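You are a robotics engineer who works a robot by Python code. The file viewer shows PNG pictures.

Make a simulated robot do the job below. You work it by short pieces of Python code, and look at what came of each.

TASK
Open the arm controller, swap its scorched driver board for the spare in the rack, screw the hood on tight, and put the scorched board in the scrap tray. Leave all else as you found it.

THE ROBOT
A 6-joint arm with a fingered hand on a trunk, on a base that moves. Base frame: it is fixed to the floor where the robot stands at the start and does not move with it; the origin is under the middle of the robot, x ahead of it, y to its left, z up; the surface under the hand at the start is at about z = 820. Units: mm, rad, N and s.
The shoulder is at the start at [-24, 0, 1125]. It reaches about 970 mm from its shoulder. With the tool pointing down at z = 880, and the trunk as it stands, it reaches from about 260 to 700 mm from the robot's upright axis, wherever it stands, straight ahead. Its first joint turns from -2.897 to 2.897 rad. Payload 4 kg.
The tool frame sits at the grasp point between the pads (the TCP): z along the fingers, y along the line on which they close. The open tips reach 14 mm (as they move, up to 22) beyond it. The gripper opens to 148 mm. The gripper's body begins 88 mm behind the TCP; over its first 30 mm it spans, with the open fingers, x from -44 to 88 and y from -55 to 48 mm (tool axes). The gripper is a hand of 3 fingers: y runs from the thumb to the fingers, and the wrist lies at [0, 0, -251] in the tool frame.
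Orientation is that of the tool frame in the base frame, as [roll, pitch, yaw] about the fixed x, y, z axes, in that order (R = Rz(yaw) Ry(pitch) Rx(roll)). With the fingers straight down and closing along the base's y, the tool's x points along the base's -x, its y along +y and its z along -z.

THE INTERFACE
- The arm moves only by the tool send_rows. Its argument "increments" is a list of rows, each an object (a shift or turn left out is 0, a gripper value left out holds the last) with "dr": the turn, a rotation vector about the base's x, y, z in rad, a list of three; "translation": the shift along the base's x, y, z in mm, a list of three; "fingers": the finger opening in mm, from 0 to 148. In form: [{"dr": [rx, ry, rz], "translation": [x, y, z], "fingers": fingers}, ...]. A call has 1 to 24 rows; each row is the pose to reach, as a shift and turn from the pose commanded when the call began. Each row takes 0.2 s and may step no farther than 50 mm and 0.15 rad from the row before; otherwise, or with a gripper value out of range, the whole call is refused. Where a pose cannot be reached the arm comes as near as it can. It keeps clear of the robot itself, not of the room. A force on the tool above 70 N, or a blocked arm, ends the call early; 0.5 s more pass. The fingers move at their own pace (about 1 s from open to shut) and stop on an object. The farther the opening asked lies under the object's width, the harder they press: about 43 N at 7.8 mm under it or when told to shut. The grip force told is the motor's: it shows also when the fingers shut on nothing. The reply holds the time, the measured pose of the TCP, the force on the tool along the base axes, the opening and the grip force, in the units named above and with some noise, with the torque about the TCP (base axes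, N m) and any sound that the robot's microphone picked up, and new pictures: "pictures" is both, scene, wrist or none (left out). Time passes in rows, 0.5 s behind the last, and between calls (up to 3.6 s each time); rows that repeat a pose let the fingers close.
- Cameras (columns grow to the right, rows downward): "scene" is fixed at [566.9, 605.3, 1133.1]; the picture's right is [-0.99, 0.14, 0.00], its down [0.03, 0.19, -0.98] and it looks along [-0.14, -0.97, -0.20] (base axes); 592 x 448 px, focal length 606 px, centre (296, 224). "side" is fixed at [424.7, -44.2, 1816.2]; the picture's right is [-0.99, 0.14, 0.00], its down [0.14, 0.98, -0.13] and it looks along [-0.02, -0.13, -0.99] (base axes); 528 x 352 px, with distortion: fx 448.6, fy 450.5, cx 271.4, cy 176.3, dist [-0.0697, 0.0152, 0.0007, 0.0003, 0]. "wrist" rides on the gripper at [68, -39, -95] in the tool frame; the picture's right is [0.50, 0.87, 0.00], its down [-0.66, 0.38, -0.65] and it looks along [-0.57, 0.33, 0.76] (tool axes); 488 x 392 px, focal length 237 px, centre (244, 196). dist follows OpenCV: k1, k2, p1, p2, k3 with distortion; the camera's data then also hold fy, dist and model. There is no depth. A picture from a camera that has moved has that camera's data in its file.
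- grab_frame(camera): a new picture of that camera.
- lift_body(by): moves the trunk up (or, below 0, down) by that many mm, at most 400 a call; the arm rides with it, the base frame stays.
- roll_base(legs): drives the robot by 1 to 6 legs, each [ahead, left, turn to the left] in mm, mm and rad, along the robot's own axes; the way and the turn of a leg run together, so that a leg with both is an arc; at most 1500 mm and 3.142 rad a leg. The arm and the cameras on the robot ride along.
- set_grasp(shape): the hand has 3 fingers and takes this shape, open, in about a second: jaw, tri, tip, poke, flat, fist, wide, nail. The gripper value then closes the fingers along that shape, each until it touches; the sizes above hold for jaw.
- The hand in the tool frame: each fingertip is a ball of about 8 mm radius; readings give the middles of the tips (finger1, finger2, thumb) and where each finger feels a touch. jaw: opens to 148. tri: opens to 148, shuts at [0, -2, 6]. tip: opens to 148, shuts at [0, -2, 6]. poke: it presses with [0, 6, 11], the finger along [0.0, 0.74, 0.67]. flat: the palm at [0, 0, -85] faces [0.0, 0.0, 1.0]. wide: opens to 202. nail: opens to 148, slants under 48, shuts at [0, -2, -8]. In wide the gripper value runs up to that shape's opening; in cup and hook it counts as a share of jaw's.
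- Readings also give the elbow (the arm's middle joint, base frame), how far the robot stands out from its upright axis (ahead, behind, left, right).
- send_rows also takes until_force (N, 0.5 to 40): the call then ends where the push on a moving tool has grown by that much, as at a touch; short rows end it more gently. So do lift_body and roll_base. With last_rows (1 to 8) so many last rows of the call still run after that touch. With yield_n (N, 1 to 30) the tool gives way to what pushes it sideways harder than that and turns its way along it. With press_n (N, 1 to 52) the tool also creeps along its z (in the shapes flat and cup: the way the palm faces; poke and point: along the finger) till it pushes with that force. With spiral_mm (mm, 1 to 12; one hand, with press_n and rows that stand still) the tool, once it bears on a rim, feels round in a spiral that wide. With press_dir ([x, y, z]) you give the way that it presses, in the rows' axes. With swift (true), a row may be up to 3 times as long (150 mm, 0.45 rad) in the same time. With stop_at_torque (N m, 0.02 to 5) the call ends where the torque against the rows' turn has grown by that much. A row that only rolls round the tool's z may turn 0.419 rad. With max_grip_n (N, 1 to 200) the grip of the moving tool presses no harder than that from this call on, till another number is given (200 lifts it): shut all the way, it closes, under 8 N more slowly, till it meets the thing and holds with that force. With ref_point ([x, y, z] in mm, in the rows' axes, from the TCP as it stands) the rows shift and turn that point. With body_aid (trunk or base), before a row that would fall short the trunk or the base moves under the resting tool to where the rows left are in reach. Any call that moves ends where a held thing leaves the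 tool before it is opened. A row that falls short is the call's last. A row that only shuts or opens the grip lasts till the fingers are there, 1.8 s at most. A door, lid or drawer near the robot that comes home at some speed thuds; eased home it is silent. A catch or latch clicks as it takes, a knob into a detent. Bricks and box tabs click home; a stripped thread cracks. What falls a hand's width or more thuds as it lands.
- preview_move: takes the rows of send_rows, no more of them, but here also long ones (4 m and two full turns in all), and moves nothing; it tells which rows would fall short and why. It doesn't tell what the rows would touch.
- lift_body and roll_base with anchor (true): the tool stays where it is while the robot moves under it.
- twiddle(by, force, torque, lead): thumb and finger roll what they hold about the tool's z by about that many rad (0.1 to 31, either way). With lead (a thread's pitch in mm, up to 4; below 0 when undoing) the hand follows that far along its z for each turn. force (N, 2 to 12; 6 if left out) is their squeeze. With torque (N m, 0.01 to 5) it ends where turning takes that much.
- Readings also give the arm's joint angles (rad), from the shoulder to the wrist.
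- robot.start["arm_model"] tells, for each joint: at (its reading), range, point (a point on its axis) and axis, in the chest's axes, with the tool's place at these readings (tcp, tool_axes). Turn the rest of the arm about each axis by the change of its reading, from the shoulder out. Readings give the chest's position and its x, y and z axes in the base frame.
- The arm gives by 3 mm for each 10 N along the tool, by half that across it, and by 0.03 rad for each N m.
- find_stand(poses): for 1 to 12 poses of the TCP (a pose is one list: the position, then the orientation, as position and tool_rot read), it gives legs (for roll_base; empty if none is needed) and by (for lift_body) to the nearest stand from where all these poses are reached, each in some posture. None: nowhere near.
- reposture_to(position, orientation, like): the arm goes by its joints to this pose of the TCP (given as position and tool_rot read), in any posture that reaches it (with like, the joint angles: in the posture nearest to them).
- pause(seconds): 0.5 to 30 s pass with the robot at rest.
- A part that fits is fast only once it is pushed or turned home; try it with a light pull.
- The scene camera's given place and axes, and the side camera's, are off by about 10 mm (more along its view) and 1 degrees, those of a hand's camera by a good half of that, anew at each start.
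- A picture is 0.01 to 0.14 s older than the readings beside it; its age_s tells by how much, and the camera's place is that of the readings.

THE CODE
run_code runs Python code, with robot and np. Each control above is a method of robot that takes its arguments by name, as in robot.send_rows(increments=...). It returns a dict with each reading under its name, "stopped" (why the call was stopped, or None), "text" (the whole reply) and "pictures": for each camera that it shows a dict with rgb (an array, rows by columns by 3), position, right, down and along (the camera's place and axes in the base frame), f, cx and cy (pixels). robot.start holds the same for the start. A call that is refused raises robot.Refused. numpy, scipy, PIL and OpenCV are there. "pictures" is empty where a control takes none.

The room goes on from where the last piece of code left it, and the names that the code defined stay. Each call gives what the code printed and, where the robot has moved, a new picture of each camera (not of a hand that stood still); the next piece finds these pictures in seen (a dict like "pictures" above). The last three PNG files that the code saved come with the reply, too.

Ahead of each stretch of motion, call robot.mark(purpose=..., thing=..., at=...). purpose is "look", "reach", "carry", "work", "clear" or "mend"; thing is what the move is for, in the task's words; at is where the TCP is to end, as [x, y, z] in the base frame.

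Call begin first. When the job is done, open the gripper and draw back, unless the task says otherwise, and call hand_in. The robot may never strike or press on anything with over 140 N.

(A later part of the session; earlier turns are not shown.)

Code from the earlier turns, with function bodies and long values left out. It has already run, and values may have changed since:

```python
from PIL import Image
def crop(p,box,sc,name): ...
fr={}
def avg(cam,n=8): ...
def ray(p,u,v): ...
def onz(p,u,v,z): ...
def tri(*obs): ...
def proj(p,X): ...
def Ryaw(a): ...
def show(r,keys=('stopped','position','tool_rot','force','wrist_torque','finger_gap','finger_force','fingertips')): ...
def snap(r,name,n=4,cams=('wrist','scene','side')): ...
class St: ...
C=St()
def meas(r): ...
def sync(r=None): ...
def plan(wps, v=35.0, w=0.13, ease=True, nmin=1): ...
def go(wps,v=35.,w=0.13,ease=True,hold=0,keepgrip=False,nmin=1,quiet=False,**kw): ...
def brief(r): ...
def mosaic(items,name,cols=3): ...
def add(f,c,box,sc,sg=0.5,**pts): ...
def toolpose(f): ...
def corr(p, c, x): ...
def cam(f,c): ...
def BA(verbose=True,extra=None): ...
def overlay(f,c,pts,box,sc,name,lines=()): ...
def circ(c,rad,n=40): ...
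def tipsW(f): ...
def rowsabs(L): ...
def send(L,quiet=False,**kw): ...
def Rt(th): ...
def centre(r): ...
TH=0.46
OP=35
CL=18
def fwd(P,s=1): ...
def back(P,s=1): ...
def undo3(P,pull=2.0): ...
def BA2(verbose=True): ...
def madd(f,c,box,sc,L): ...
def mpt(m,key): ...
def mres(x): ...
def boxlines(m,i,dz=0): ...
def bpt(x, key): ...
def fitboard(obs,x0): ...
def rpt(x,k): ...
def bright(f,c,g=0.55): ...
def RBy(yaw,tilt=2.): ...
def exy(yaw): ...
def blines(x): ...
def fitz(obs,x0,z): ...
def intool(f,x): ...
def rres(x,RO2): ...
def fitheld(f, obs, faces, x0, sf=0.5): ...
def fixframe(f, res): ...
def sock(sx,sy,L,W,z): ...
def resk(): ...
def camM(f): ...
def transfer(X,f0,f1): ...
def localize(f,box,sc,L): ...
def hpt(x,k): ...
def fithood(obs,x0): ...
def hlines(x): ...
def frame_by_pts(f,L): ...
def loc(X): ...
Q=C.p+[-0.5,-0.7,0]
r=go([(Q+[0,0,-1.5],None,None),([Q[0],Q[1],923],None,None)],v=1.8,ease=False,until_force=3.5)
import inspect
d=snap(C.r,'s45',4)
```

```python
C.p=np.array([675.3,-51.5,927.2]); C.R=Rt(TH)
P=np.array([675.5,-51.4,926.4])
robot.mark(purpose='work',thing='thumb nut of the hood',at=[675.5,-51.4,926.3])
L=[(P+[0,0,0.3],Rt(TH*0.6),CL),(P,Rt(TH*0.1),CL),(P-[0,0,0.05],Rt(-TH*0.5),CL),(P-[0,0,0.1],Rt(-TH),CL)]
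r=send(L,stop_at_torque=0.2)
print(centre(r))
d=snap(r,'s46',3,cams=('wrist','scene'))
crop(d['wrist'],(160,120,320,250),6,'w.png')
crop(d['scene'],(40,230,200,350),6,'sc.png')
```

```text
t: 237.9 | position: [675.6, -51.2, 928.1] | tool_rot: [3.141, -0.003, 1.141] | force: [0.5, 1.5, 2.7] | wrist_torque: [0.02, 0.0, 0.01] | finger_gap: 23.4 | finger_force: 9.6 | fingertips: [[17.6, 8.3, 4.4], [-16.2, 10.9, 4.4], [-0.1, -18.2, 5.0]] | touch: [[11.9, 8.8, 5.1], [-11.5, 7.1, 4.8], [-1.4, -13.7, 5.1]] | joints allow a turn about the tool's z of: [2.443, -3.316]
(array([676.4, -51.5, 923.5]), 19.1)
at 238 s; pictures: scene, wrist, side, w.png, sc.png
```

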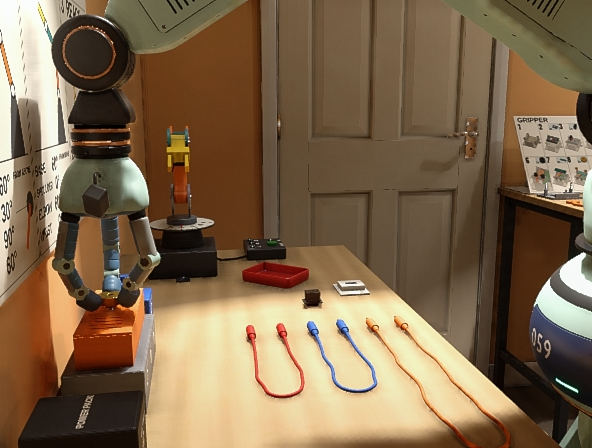

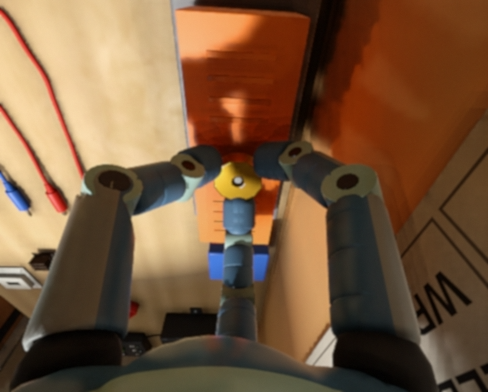

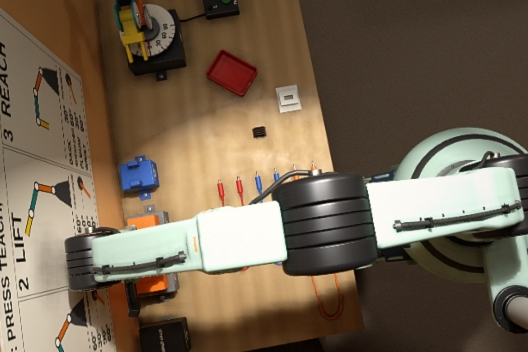

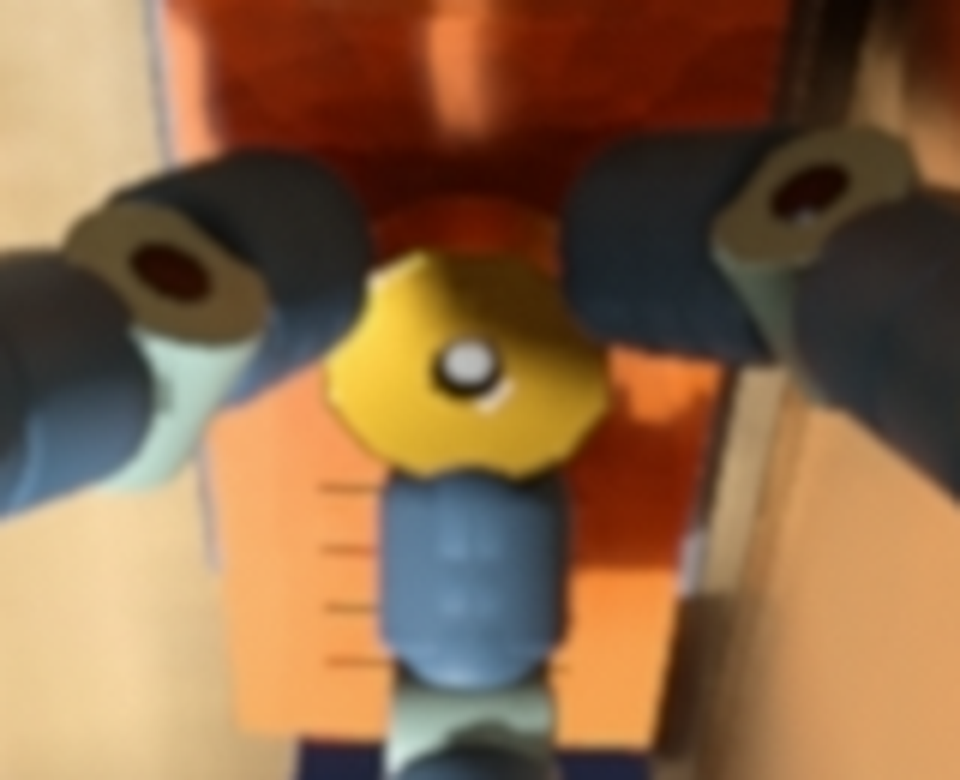

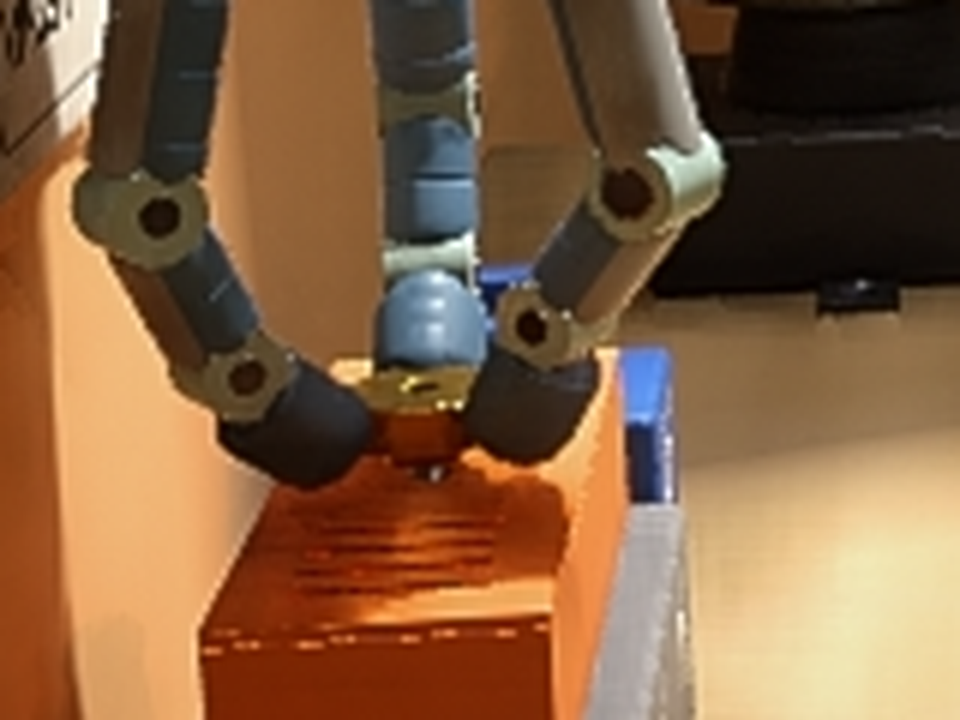

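```python
XY=np.array([675.6,-51.4])
def PZ(z): return np.array([XY[0],XY[1],z])
def stroke(zprev,z,dz=0.15):
    # open at -TH, swing back, shut at +TH, turn clockwise
    L=[(PZ(zprev),Rt(-TH),OP)]
    for a,f in ((-TH/3,1/3),(TH/3,2/3),(TH,1.)): L.append((PZ(zprev+(z-zprev)*f),Rt(a),OP))
    L.append((PZ(z),Rt(TH),CL))
    for a,f in ((TH/3,1/3),(-TH/3,2/3),(-TH,1.)): L.append((PZ(z-dz*f),Rt(a),CL))
    return L
robot.mark(purpose='work',thing='thumb nut of the hood',at=[675.6,-51.4,925.0])
L=stroke(926.3,925.8,0.7)+stroke(925.1,925.5,0.6)
r=send(L)
print(centre(r))
r=send([(PZ(926.6),Rt(-TH),CL)]*3)
d=snap(r,'s47',3,cams=('wrist','scene'))
crop(d['wrist'],(160,120,320,250),6,'w.png')
crop(d['scene'],(40,230,200,350),6,'sc.png')
```

```text
t: 244.8 | position: [674.8, -50.3, 923.4] | tool_rot: [-3.14, -0.001, 1.141] | force: [-0.4, 1.5, -0.3] | wrist_torque: [0.03, 0.0, 0.01] | finger_gap: 23.3 | finger_force: 6.2 | fingertips: [[17.6, 8.3, 4.4], [-16.2, 10.9, 4.4], [0.5, -17.6, 6.2]] | touch: [[11.7, 7.1, 4.6], [-11.0, 7.1, 5.4], [-2.4, -12.4, 6.7]] | joints allow a turn about the tool's z of: [2.443, -3.316]
(array([676. , -50.8, 918.4]), 18.9)
t: 245.6 | position: [675.3, -50.6, 925.2] | tool_rot: [-3.141, -0.002, 1.142] | force: [-0.8, 3.2, -3.2] | mean force: [-0.08, 2.42, -2.72] | wrist_torque: [0.04, 0.01, 0.03] | finger_gap: 23.3 | finger_force: 9.7 | fingertips: [[17.6, 8.3, 4.4], [-15.7, 8.9, 4.7], [0.5, -17.6, 6.2]] | touch: [[12.1, 7.9, 4.5], [-10.4, 7.0, 5.0], [-0.7, -12.8, 6.3]] | joints allow a turn about the tool's z of: [2.443, -3.316]
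at 246 s; pictures: scene, wrist, side, w.png, sc.png
```

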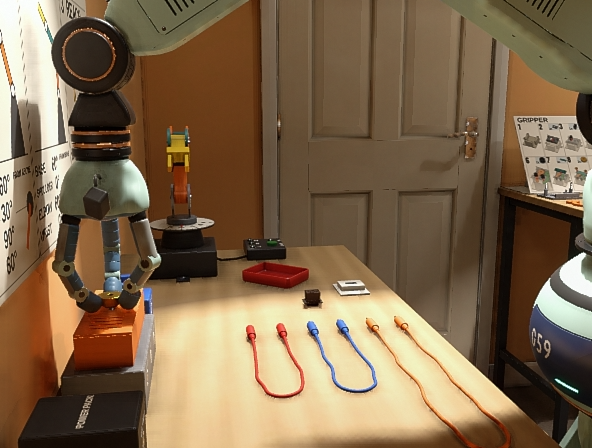

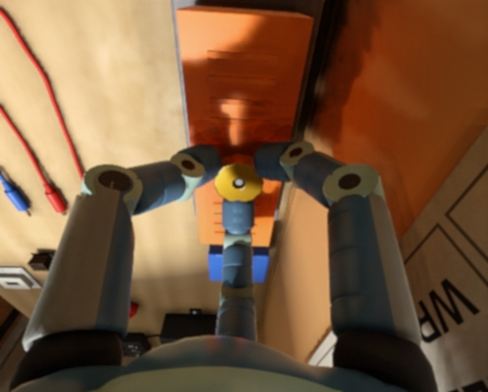

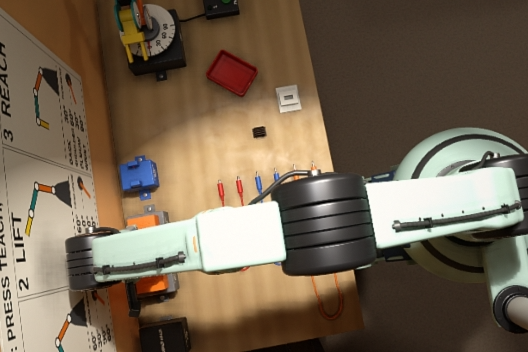

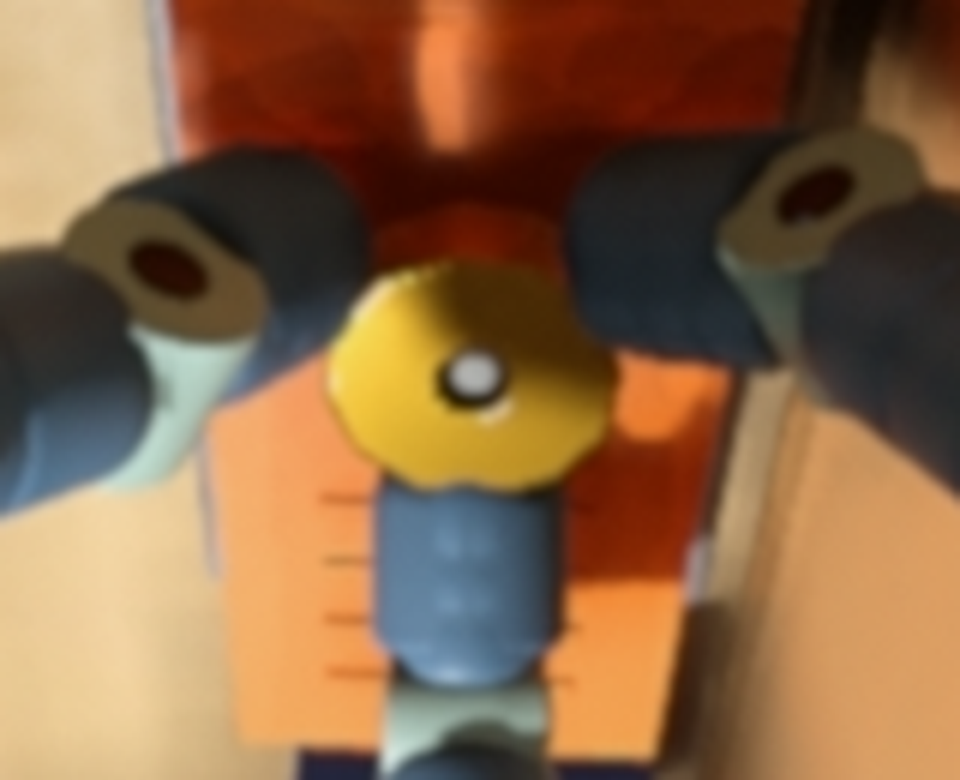

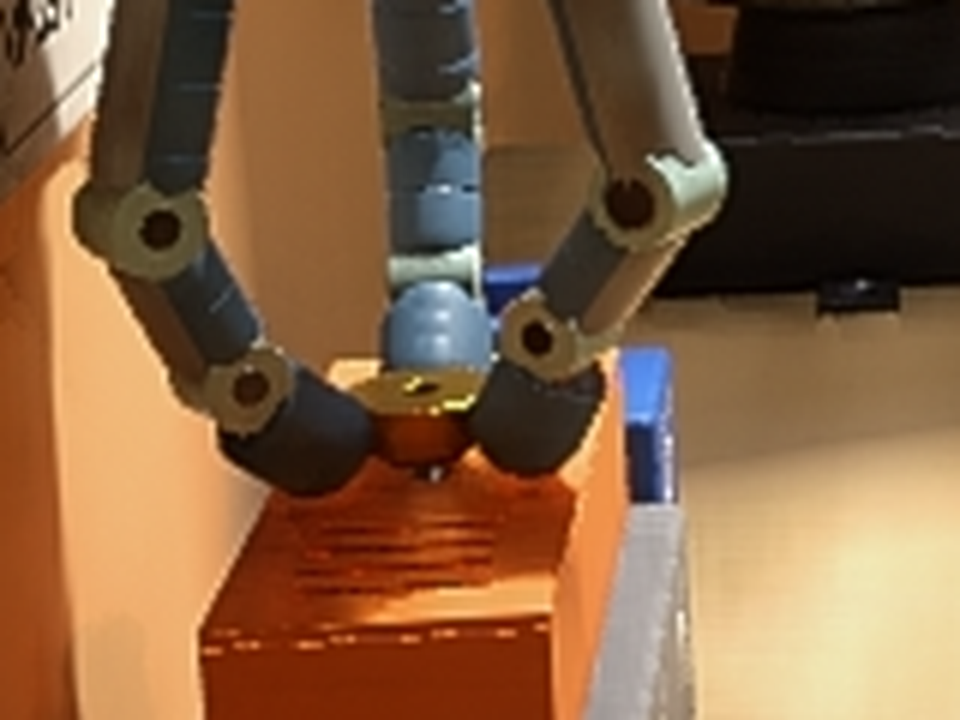

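```python
XY=np.array([675.7,-51.1])
NS=3; zc=926.6
def zfor(n): return max(925.3-0.146*(n-3),922.6)
robot.mark(purpose='work',thing='thumb nut of the hood',at=[675.7,-51.1,923.1])
def strokes(k,**kw):
    global NS,zc
    L=[]
    for i in range(k):
        z=zfor(NS); L+=stroke(zc,z,0.146); zc=z-0.146; NS+=1
    return send(L,quiet=True,**kw)
for i in range(5):
    r=strokes(3)
    print(NS,r['stopped'],r['position'],r['force'],r['wrist_torque'],r['finger_gap'],r['finger_force'],[l for l in r['text'].split('\n') if 'sound' in l or 'heard' in l])
    if r['stopped'] or abs(r['wrist_torque'][2])>0.1: break
d=snap(r,'s48',3,cams=('wrist','scene'))
crop(d['wrist'],(160,120,320,250),6,'w.png')
crop(d['scene'],(40,230,200,350),6,'sc.png')
```

```text
6 None [674.5, -50.9, 923.4] [1.8, 0.2, -0.3] [-0.01, -0.04, 0.03] 25.7 6.7 []
9 None [675.7, -51.8, 925.0] [1.1, -0.3, 0.6] [0.0, 0.03, 0.01] 25.4 7.2 []
12 None [675.0, -51.4, 923.1] [0.5, 1.5, -0.1] [0.06, -0.02, 0.01] 24.0 6.7 []
15 None [675.1, -51.0, 922.6] [0.9, 1.2, -0.1] [-0.01, 0.02, 0.02] 23.9 7.2 []
18 None [675.4, -51.4, 923.2] [0.7, 2.5, 0.6] [0.02, 0.01, 0.02] 25.0 8.5 []
at 296 s; pictures: scene, wrist, side, w.png, sc.png
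```

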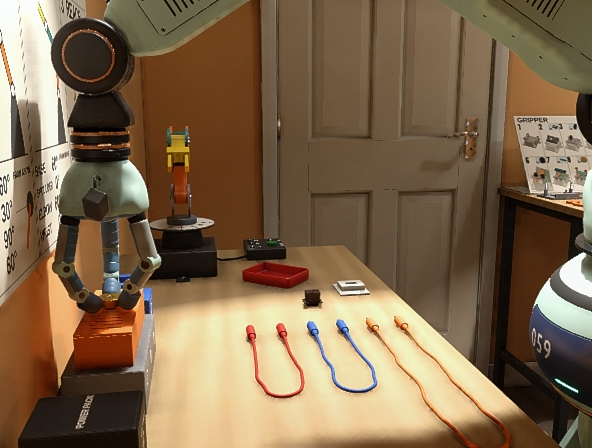

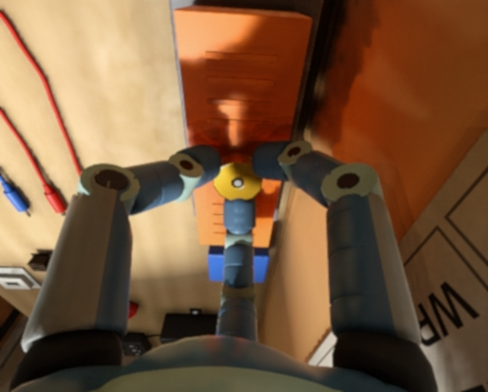

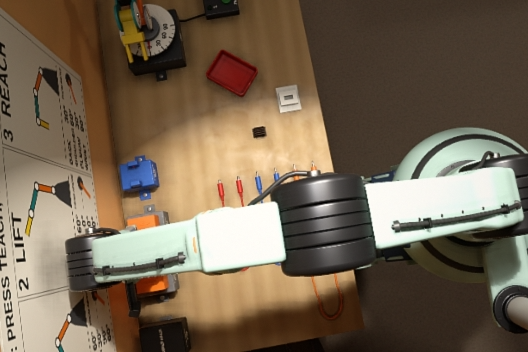

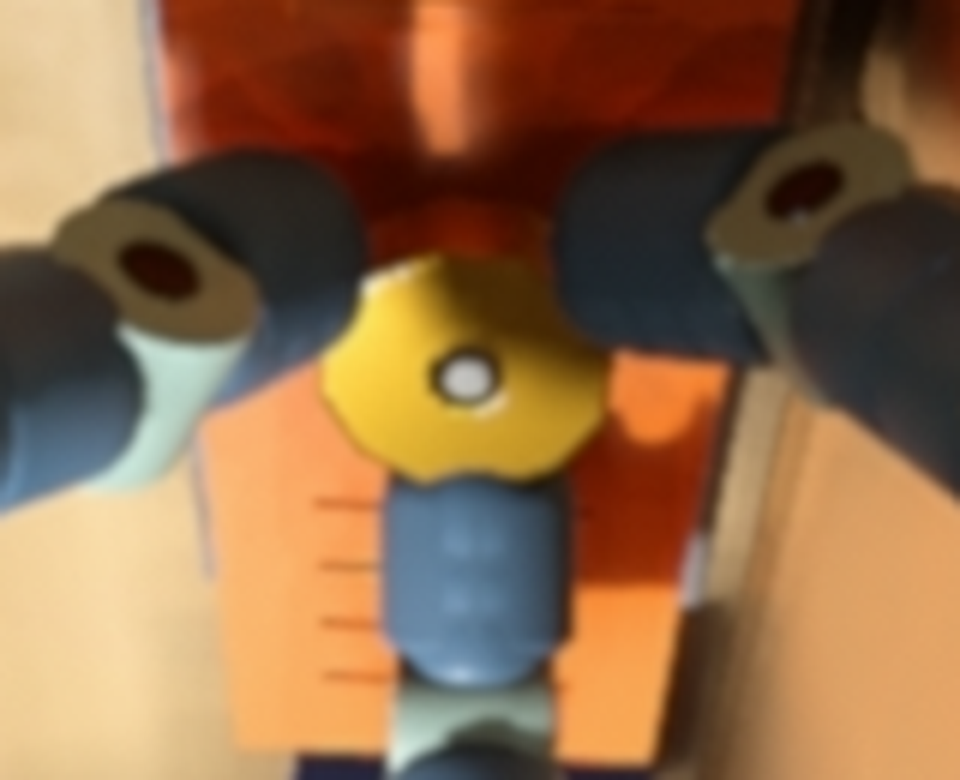

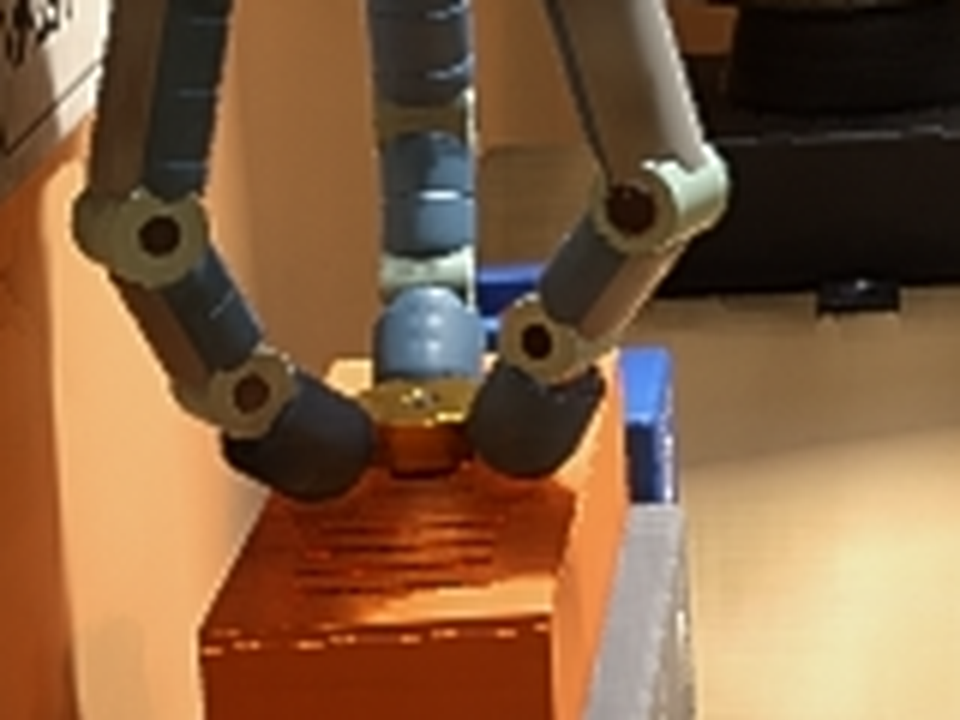

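```python
XY=np.array([675.8,-51.0])
robot.mark(purpose='work',thing='thumb nut of the hood',at=[675.8,-51.0,922.5])
def rep(r): print(NS,r['stopped'],r['position'],r['tool_rot'][2],r['force'],r['wrist_torque'],r['finger_gap'],r['finger_force'],[l for l in r['text'].split('\n') if 'sound' in l or 'heard' in l or 'microph' in l])
hit=False
for i in range(2):
    r=strokes(3); rep(r)
    if r['stopped'] or abs(r['wrist_torque'][2])>0.1: hit=True; break
if not hit:
    for i in range(8):
        z=zfor(NS); L=stroke(zc,z,0.146); zc=z-0.146; NS+=1
        r=send(L[:5],quiet=True)
        r=send(L[5:],quiet=True,stop_at_torque=0.15); rep(r)
        if r['stopped'] or abs(r['wrist_torque'][2])>0.1: break
print(r['text'])
d=snap(r,'s49',3,cams=('wrist','scene'))
crop(d['wrist'],(160,120,320,250),6,'w.png')
crop(d['scene'],(40,230,200,350),6,'sc.png')
```

```text
21 None [676.4, -51.8, 922.6] 1.142 [0.6, -0.4, -0.4] [0.02, 0.02, 0.02] 25.1 7.0 []
24 None [676.1, -52.3, 922.4] 1.14 [-0.2, -0.4, 0.0] [-0.01, 0.02, 0.02] 25.1 6.6 []
25 None [676.1, -52.3, 922.7] 1.141 [-0.6, 0.1, 0.0] [0.03, 0.03, 0.03] 23.4 6.7 []
26 None [676.7, -51.1, 923.0] 1.147 [0.5, 0.7, -0.1] [0.0, -0.02, 0.0] 25.3 9.8 []
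27 None [675.1, -50.1, 922.7] 1.143 [0.3, -0.2, 0.8] [-0.01, 0.01, 0.04] 24.0 9.7 []
28 None [675.6, -50.0, 923.1] 1.144 [0.0, 1.4, -0.9] [0.03, 0.01, 0.0] 24.3 10.2 []
29 None [676.3, -50.5, 923.1] 1.147 [-0.3, 1.3, 0.8] [0.0, 0.02, 0.03] 25.8 6.6 []
30 None [676.6, -50.4, 922.0] 1.145 [1.3, 2.6, 0.0] [0.01, 0.0, 0.09] 24.6 9.6 []
31 None [677.0, -49.9, 924.1] 1.147 [1.5, 2.6, 0.1] [0.02, -0.02, 0.13] 24.3 9.8 []
t: 344.3
position: [677.0, -49.9, 924.1]
tool_rot: [3.139, 0.002, 1.147]
force: [1.5, 2.6, 0.1]
wrist_torque: [0.02, -0.02, 0.13]
finger_gap: 24.3
finger_force: 9.8
shape: jaw
fingertips: [[16.8, 5.3, 5.4], [-15.2, 12.0, 4.9], [-0.3, -17.7, 4.7]]
touch: [[12.0, 5.7, 5.2], [-10.9, 8.5, 4.7], [-0.8, -12.6, 5.3]]
joint angles: [-0.016, 0.757, 0.0, 1.26, -0.003, 0.988, 0.442]
elbow: [364.3, -56.3, 1330.7]
joints allow a turn about the tool's z of: [2.443, -3.316]
trunk travel left (down, up): [-275.0, 42.0]
robot x, y, heading: [74.9, -64.6, -0.0]
stands out: [654.0, 278.0, 359.0, 260.0]
chest position: [20.2, -58.6, 1129.1]
chest axes: [[0.9912, 0.0001, -0.1323], [-0.0002, 1.0, -0.0003], [0.1323, 0.0003, 0.9912]]
at 344 s; pictures: scene, wrist, side, w.png, sc.png
```

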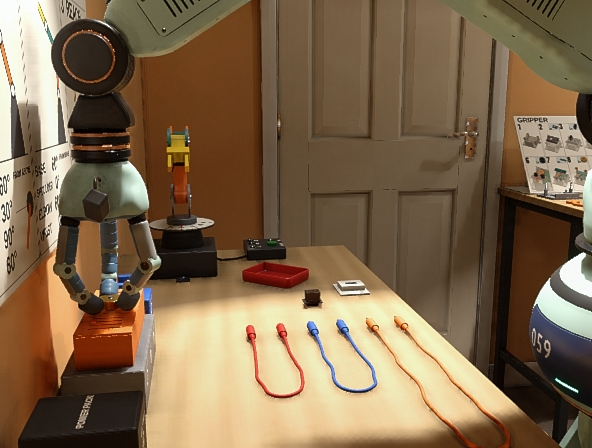

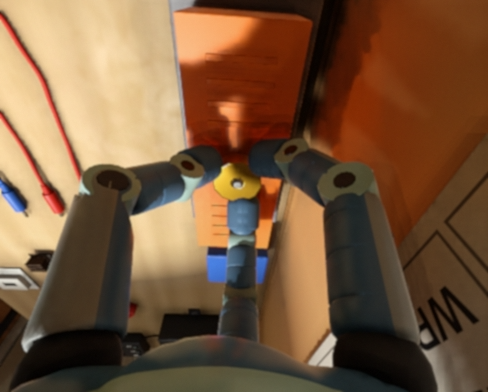

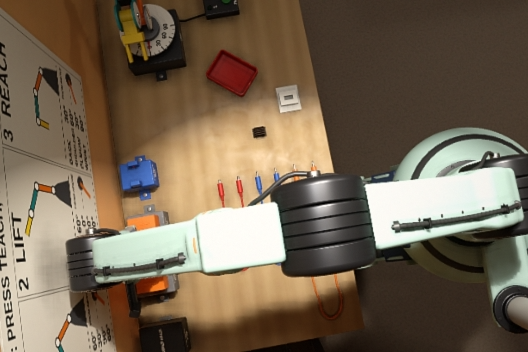

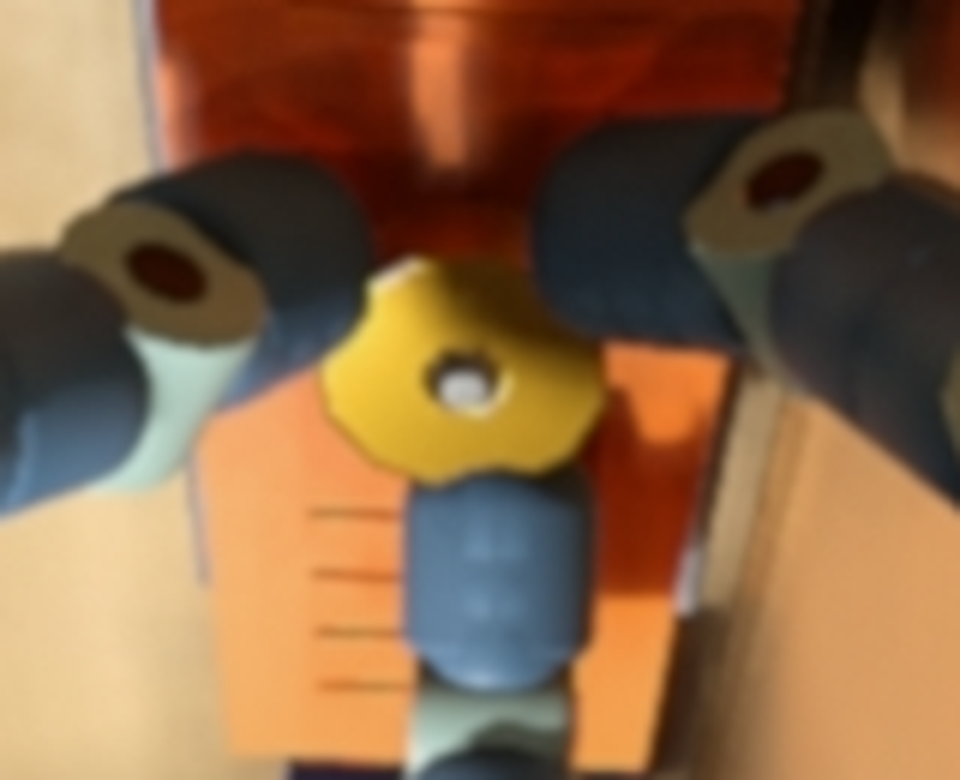

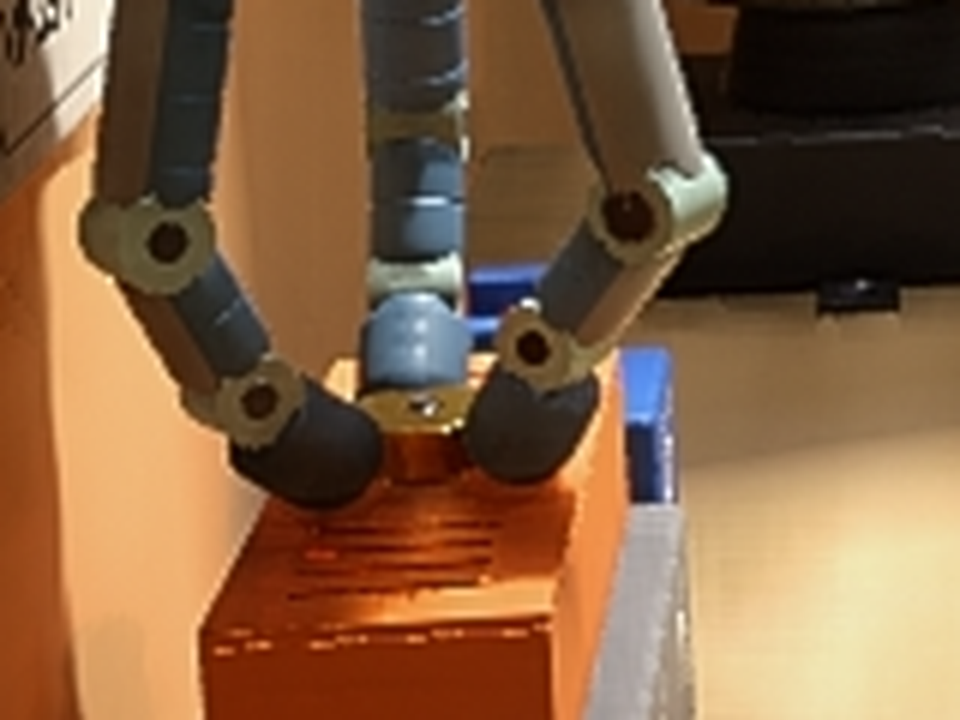

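```python
for k in list(fr.keys())[:14]:
    rr=fr[k]['r']; print(k,rr.get('t'),rr['position'],rr['tool_rot'],rr['finger_gap'],rr['wrist_torque'],[c for c in ('wrist','scene','side') if c in fr[k]])
def tile(keys,c,box,sc,name):
    ims=[Image.fromarray(fr[k][c]['rgb']).crop(box).resize(((box[2]-box[0])*sc,(box[3]-box[1])*sc),Image.LANCZOS) for k in keys]
    w,h=ims[0].size; nc=min(len(ims),3); nr=(len(ims)+nc-1)//nc
    M=Image.new('RGB',(w*nc,h*nr))
    for i,im in enumerate(ims): M.paste(im,((i%nc)*w,(i//nc)*h))
    M.save(name)
tile(['s2','s3','s49','s4','s5','s6'],'scene',(90,283,130,318),10,'t.png')
tile(['s3','s4','s5','s6','s7','s49'],'wrist',(205,150,275,215),6,'t2.png')
```

```text
s0 0.0 [377.8, -104.9, 1036.4] [3.141, -0.001, 3.141] 148.0 [0.0, -0.03, 0.0] ['wrist', 'scene', 'side']
s1 2.5 [453.6, -165.9, 1038.4] [3.141, -0.001, 3.141] 148.0 [-0.01, 0.01, 0.0] ['wrist', 'scene', 'side']
s2 5.7 [635.2, -44.9, 984.1] [3.139, 0.0, 1.57] 55.8 [0.02, 0.0, -0.01] ['wrist', 'scene', 'side']
s3 7.4 [674.7, -50.8, 928.6] [-3.141, -0.001, 1.605] 43.7 [0.03, -0.03, -0.01] ['wrist', 'scene', 'side']
s4 43.9 [675.8, -50.5, 925.0] [3.141, 0.004, 1.608] 32.2 [-0.04, 0.02, 0.0] ['wrist', 'scene', 'side']
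s5 104.2 [676.6, -50.1, 926.3] [3.136, 0.016, 1.65] 33.0 [-0.02, 0.0, 0.01] ['wrist', 'scene', 'side']
s6 110.5 [676.3, -50.9, 924.2] [-3.14, -0.005, 2.075] 25.8 [0.01, -0.03, 0.01] ['wrist', 'scene', 'side']
s7 120.5 [675.6, -52.0, 924.4] [-3.14, 0.0, 2.073] 23.4 [-0.02, 0.0, -0.08] ['wrist', 'scene', 'side']
s8 130.0 [676.0, -51.8, 927.8] [-3.14, 0.001, 2.071] 25.6 [0.01, 0.01, -0.02] ['wrist', 'scene', 'side']
s9 133.4 [577.5, -55.4, 846.6] [-3.139, 0.001, 2.065] 25.8 [0.0, 0.01, 0.0] ['wrist', 'scene', 'side']
s10 135.2 [570.7, -55.5, 835.6] [-3.139, 0.001, 2.065] 25.8 [0.02, -0.01, -0.01] ['wrist', 'scene', 'side']
s11 139.1 [687.5, -52.0, 934.3] [3.071, -0.003, 1.613] 98.9 [-0.02, -0.01, -0.01] ['wrist', 'scene', 'side']
s12 142.6 [688.9, -51.3, 900.6] [3.068, -0.005, 1.615] 67.6 [0.0, 0.01, 0.01] ['wrist', 'scene', 'side']
s13 145.6 [686.0, -51.7, 966.6] [3.068, -0.005, 1.615] 67.6 [-0.02, 0.03, -0.02] ['wrist', 'scene', 'side']
at 344 s; pictures: t.png, t2.png
```

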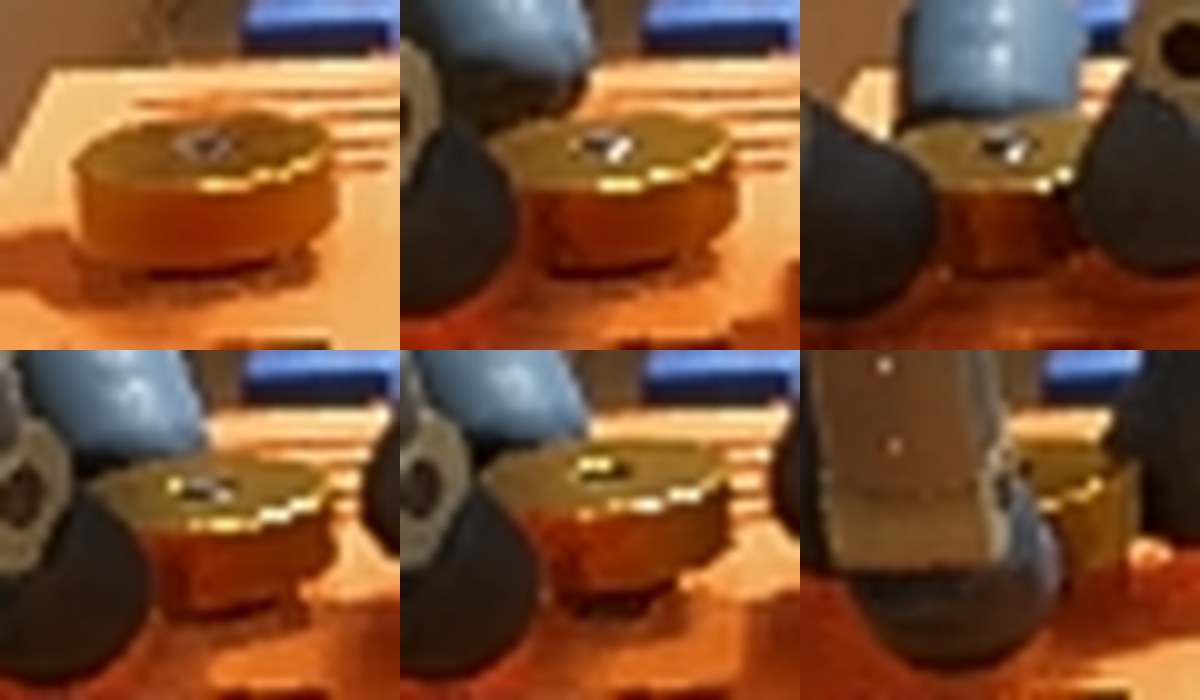

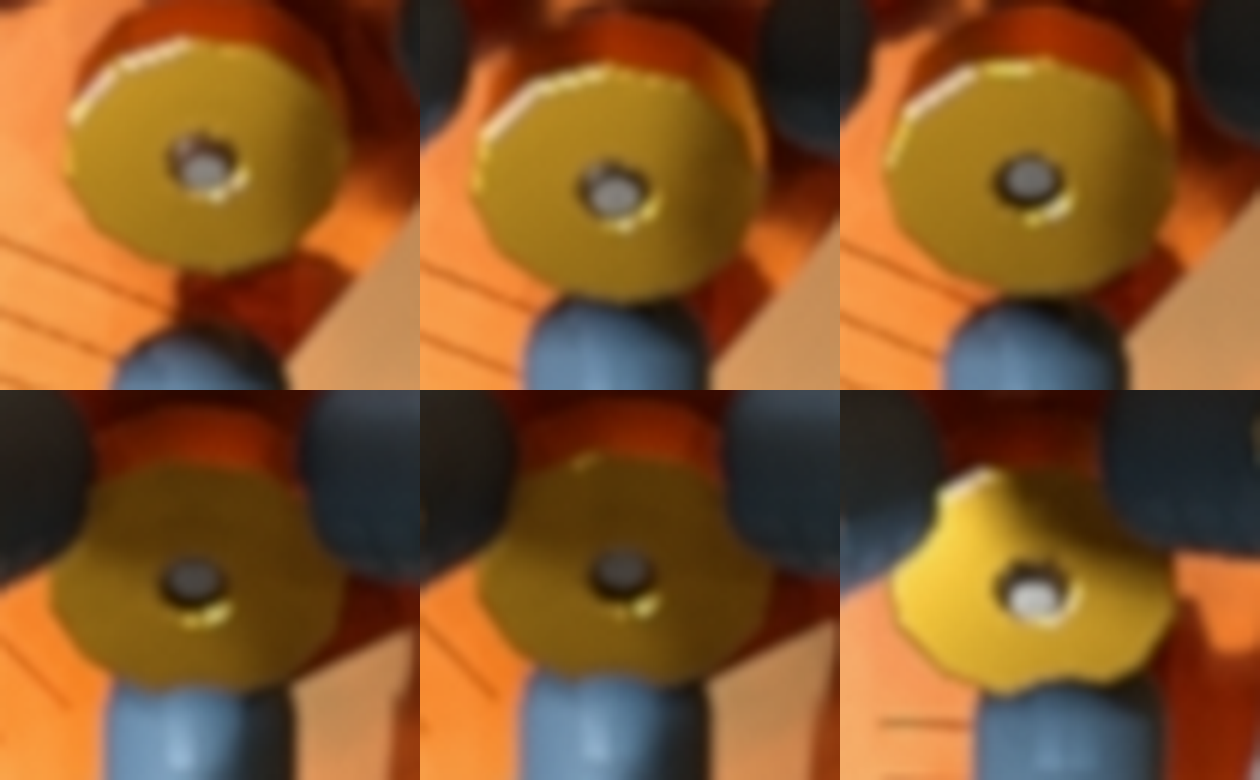

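```python
robot.mark(purpose='work',thing='thumb nut of the hood',at=[675.8,-51.0,922.5])
L=stroke(zc,922.6,0.1)[:5]
L[-1]=(L[-1][0],L[-1][1],12)
r=send(L,max_grip_n=16)
d=snap(r,'s50',4,cams=('wrist','scene'))
L=[(PZ(922.6-0.1*f),Rt(TH-2*TH*f),12) for f in np.linspace(0,1,14)[1:]]
r=send(L,stop_at_torque=0.2)
d=snap(r,'s51',4,cams=('wrist','scene'))
tile(['s49','s50','s51'],'wrist',(200,145,280,220),6,'t2.png')
tile(['s3','s50','s51'],'scene',(90,283,130,318),10,'t.png')
```

```text
t: 347.4 | position: [676.5, -50.2, 923.6] | tool_rot: [3.139, 0.0, 2.064] | force: [-0.8, -0.1, -0.3] | wrist_torque: [-0.01, -0.01, -0.05] | finger_gap: 28.0 | finger_force: 12.0 | fingertips: [[16.3, 8.7, 4.5], [-17.2, 8.8, 4.7], [0.2, -18.8, 4.7]] | touch: [[11.3, 8.2, 4.0], [-12.6, 6.6, 4.8], [-0.7, -12.5, 4.3]] | joints allow a turn about the tool's z of: [3.491, -2.443]
t: 353.0 | position: [678.1, -51.3, 922.8] | tool_rot: [3.134, 0.0, 1.204] | force: [1.9, -0.5, 0.1] | wrist_torque: [0.0, 0.0, 0.18] | finger_gap: 28.2 | finger_force: 15.8 | fingertips: [[15.5, 9.4, 3.8], [-14.6, 9.2, 4.8], [0.6, -20.3, 4.7]] | touch: [[10.9, 5.5, 4.4], [-12.2, 5.1, 4.0], [0.6, -15.4, 4.6]] | joints allow a turn about the tool's z of: [2.618, -3.316] | stopped in row 13: the torque grew by the amount asked; the commanded pose is now the measured one
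at 353 s; pictures: scene, wrist, side, t2.png, t.png
```

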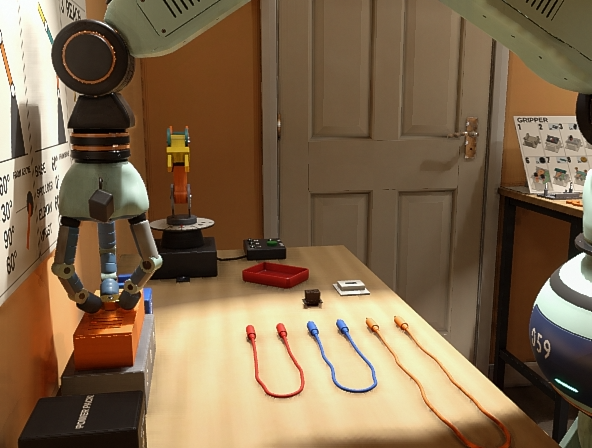

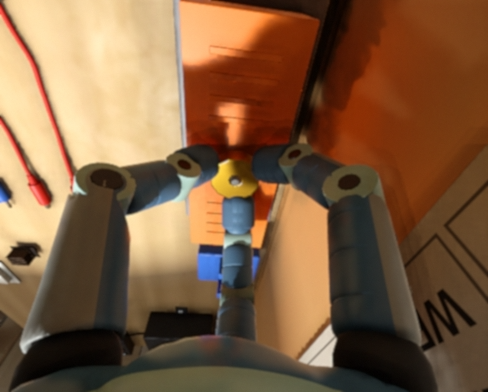

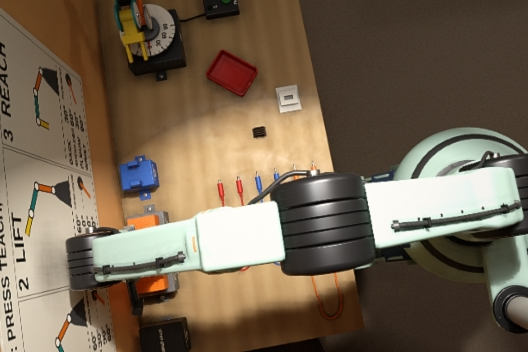

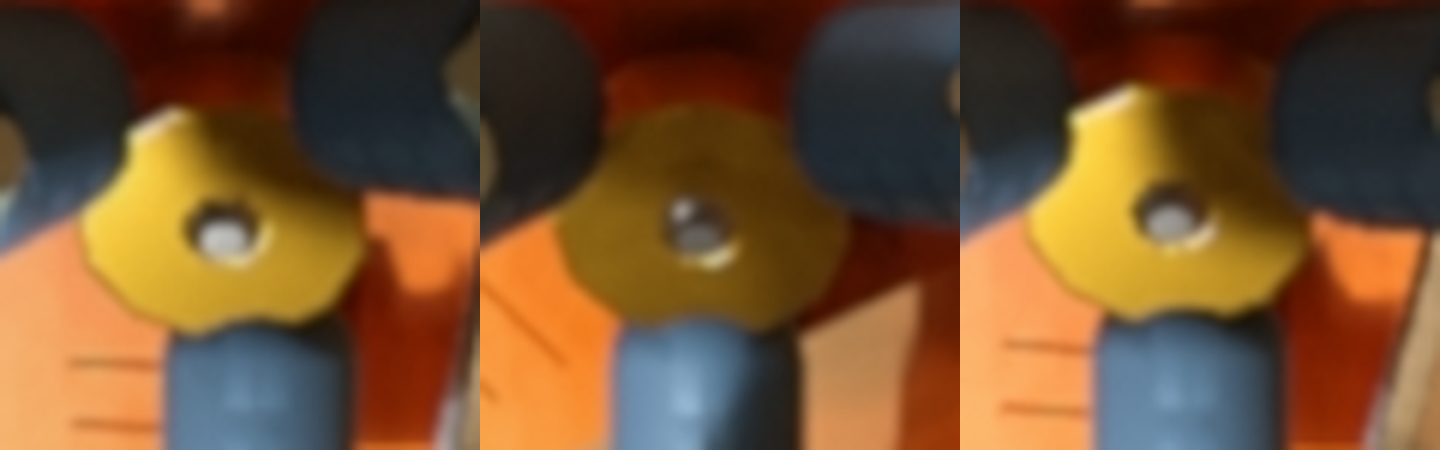

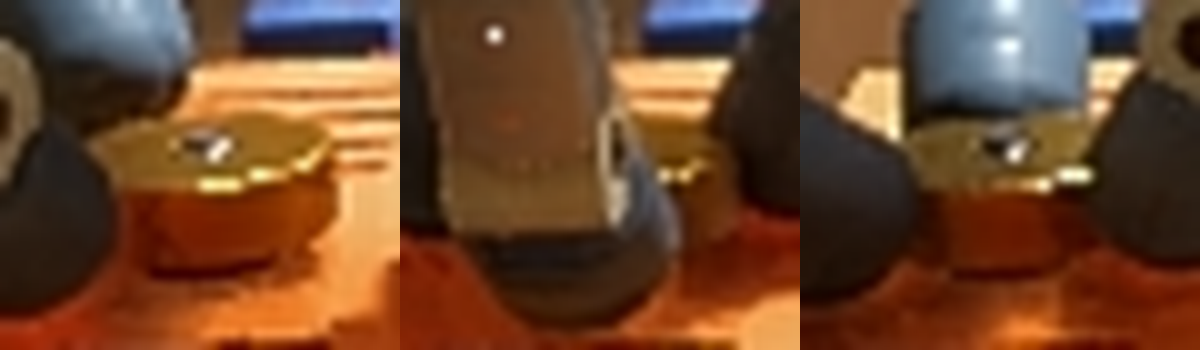

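```python
import cv2
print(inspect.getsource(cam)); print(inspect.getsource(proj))
def rect(k,z=919.5,c0=(675.9,-51.3),half=20,res=0.1):
    cm=cam(fr[k],'wrist')
    n=int(2*half/res)
    u=(np.arange(n)-n/2)*res
    X,Y=np.meshgrid(u,-u)
    P=np.stack([c0[0]+X,c0[1]+Y,np.full_like(X,z)],-1).reshape(-1,3)
    q=np.array(proj(cm,P)).reshape(n,n,2).astype(np.float32)
    return cv2.remap(fr[k]['wrist']['rgb'],q[...,0],q[...,1],cv2.INTER_CUBIC)
ims=[rect(k) for k in ('s3','s49','s50','s51')]
Image.fromarray(np.vstack([np.hstack(ims[:2]),np.hstack(ims[2:])])).resize((1200,1200),Image.LANCZOS).save('r.png')
```

```text
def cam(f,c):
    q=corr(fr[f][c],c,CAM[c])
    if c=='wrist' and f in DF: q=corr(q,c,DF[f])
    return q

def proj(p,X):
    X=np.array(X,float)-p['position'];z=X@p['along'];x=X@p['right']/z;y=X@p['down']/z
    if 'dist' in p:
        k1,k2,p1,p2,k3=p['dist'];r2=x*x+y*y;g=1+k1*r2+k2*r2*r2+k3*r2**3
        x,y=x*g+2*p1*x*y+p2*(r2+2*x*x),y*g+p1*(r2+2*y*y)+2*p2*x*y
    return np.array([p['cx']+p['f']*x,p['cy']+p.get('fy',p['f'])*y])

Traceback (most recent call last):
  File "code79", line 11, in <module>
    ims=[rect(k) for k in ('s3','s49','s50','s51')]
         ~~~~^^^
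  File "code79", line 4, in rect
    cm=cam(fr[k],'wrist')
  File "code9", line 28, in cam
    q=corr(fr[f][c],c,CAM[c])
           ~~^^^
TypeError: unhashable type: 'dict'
at 353 s; pictures: none, as the robot has not moved
```

```python
def rect(k,z=919.5,c0=(675.9,-51.3),half=20,res=0.1):
    cm=cam(k,'wrist')
    n=int(2*half/res)
    u=(np.arange(n)-n/2)*res
    X,Y=np.meshgrid(u,-u)
    P=np.stack([c0[0]+X,c0[1]+Y,np.full_like(X,z)],-1).reshape(-1,3)
    q=np.array(proj(cm,P)).T.reshape(n,n,2).astype(np.float32)
    return cv2.remap(fr[k]['wrist']['rgb'],q[...,0].copy(),q[...,1].copy(),cv2.INTER_CUBIC)
ims=[rect(k) for k in ('s3','s49','s50','s51')]
Image.fromarray(np.vstack([np.hstack(ims[:2]),np.hstack(ims[2:])])).resize((1200,1200),Image.LANCZOS).save('r.png')
```

```text
at 353 s; pictures: r.png
```

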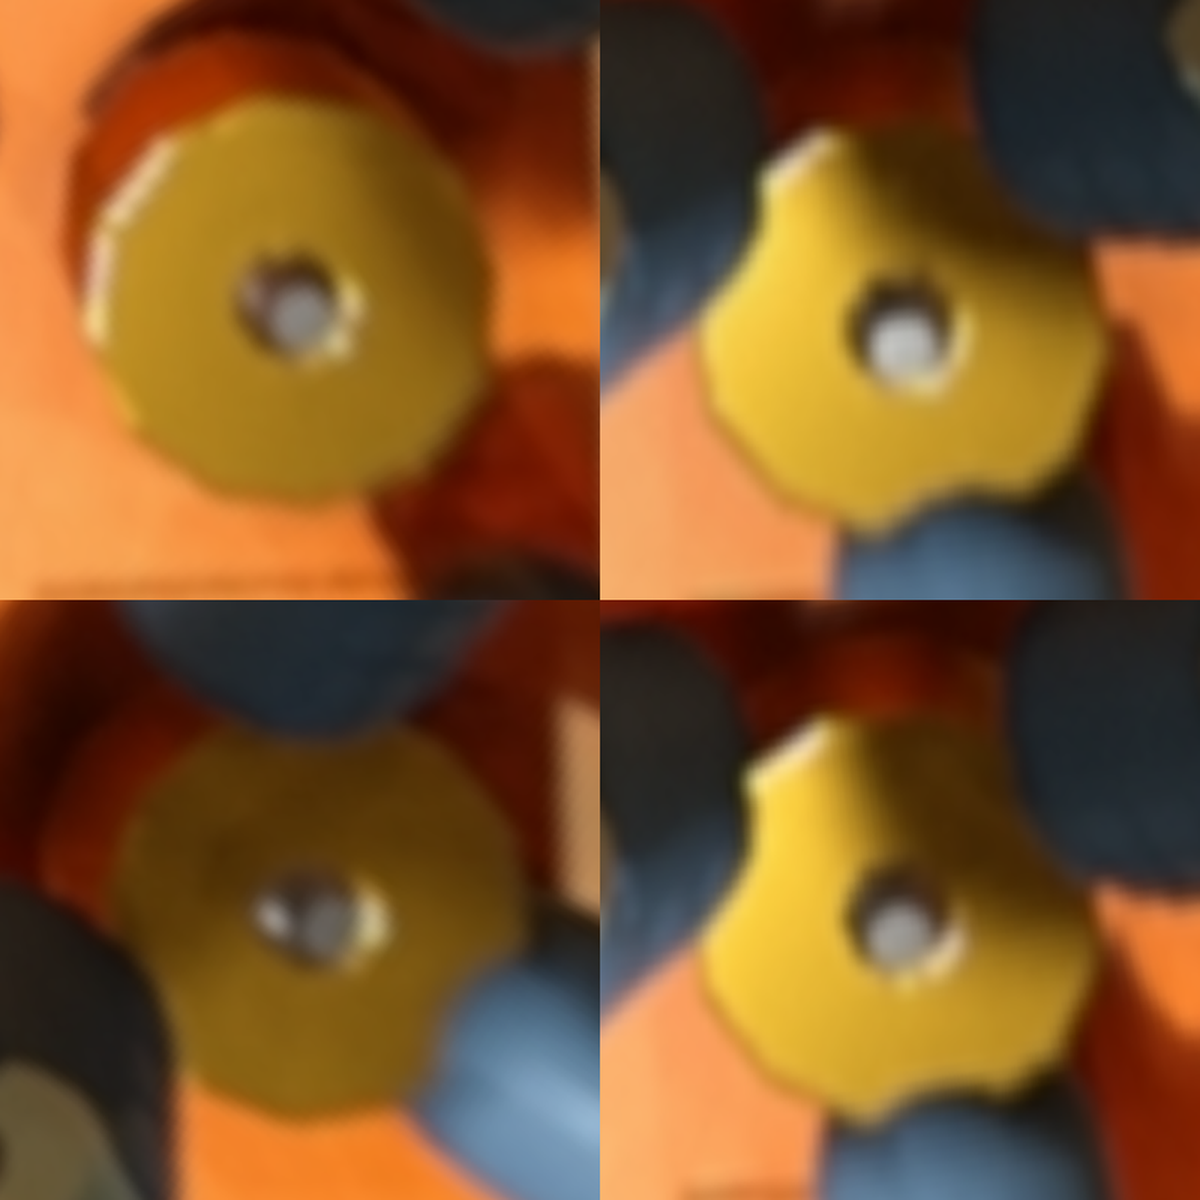

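```python
from scipy.optimize import least_squares
from scipy.ndimage import map_coordinates, gaussian_filter
def nutang(k,show=None):
    im=rect(k).astype(float); n=im.shape[0]
    s=im[...,1]/(im[...,0]+8)   # green/red: yellow high, orange low
    g=gaussian_filter(s,2)
    br=gaussian_filter(im[...,2]/(im[...,0]+8),2)
    c=np.array([n/2,n/2],float)
    for it in range(3):
        pts=[]
        for a in np.radians(np.arange(0,360,1.5)):
            rr=np.arange(105,170,0.5); x=c[0]+rr*np.cos(a); y=c[1]-rr*np.sin(a)
            v=map_coordinates(g,[y,x],order=1); b=map_coordinates(br,[y,x],order=1)
            if b.max()>0.55 or v[:10].mean()<0.62: continue
            dv=np.gradient(v); j=dv.argmin()
            if v[:10].mean()-v[-10:].mean()<0.1 or j<4 or j>len(rr)-5: continue
            w=np.clip(-dv,0,None)*(abs(np.arange(len(rr))-j)<16); r0=(w*rr).sum()/w.sum()
            pts.append((c[0]+r0*np.cos(a),c[1]-r0*np.sin(a)))
        pts=np.array(pts)
        def res(q):
            dx=pts[:,0]-q[0]; dy=-(pts[:,1]-q[1]); a=np.arctan2(dy,dx); r=np.hypot(dx,dy)
            m=(a-q[3])%(np.pi/6)-np.pi/12
            return r*np.cos(m)-q[2]
        best=min((least_squares(res,[c[0],c[1],132,a0],loss='soft_l1',f_scale=0.7) for a0 in np.radians(np.arange(0,30,3))),key=lambda o:o.cost)
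        c=best.x[:2]
    if show is not None:
        v=rect(k).copy()
        for p in pts: cv2.circle(v,(int(p[0]),int(p[1])),1,(0,255,255),-1)
        for i in range(12):
            a=best.x[3]+i*np.pi/6; R_=best.x[2]/np.cos(np.pi/12)
            cv2.circle(v,(int(c[0]+R_*np.cos(a)),int(c[1]-R_*np.sin(a))),3,(255,0,255),-1)
        show.append(v)
    return round(np.degrees(best.x[3])%30,1),len(pts),round(best.x[2]/10,2),round(float(np.std(res(best.x)))/10,3)
S=[]
for k in ('s3','s49','s50','s51'): print(k,nutang(k,S))
Image.fromarray(np.vstack([np.hstack(S[:2]),np.hstack(S[2:])])).resize((1200,1200),Image.LANCZOS).save('r.png')
```

```text
s3 (np.float64(6.9), 155, np.float64(13.48), 0.633)
s49 (np.float64(23.0), 89, np.float64(13.67), 0.525)
Traceback (most recent call last):
  File "code81", line 35, in <module>
    for k in ('s3','s49','s50','s51'): print(k,nutang(k,S))
                                               ~~~~~~^^^^^
  File "code81", line 24, in nutang
    best=min((least_squares(res,[c[0],c[1],132,a0],loss='soft_l1',f_scale=0.7) for a0 in np.radians(np.arange(0,30,3))),key=lambda o:o.cost)
  File "code81", line 24, in <genexpr>
    best=min((least_squares(res,[c[0],c[1],132,a0],loss='soft_l1',f_scale=0.7) for a0 in np.radians(np.arange(0,30,3))),key=lambda o:o.cost)
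              ~~~~~~~~~~~~~^^^^^^^^^^^^^^^^^^^^^^^^^^^^^^^^^^^^^^^^^^^^^^^^^^^
  File "code81", line 21, in res
    dx=pts[:,0]-q[0]; dy=-(pts[:,1]-q[1]); a=np.arctan2(dy,dx); r=np.hypot(dx,dy)
       ~~~^^^^^
IndexError: too many indices for array: array is 1-dimensional, but 2 were indexed
at 353 s; pictures: none, as the robot has not moved
```

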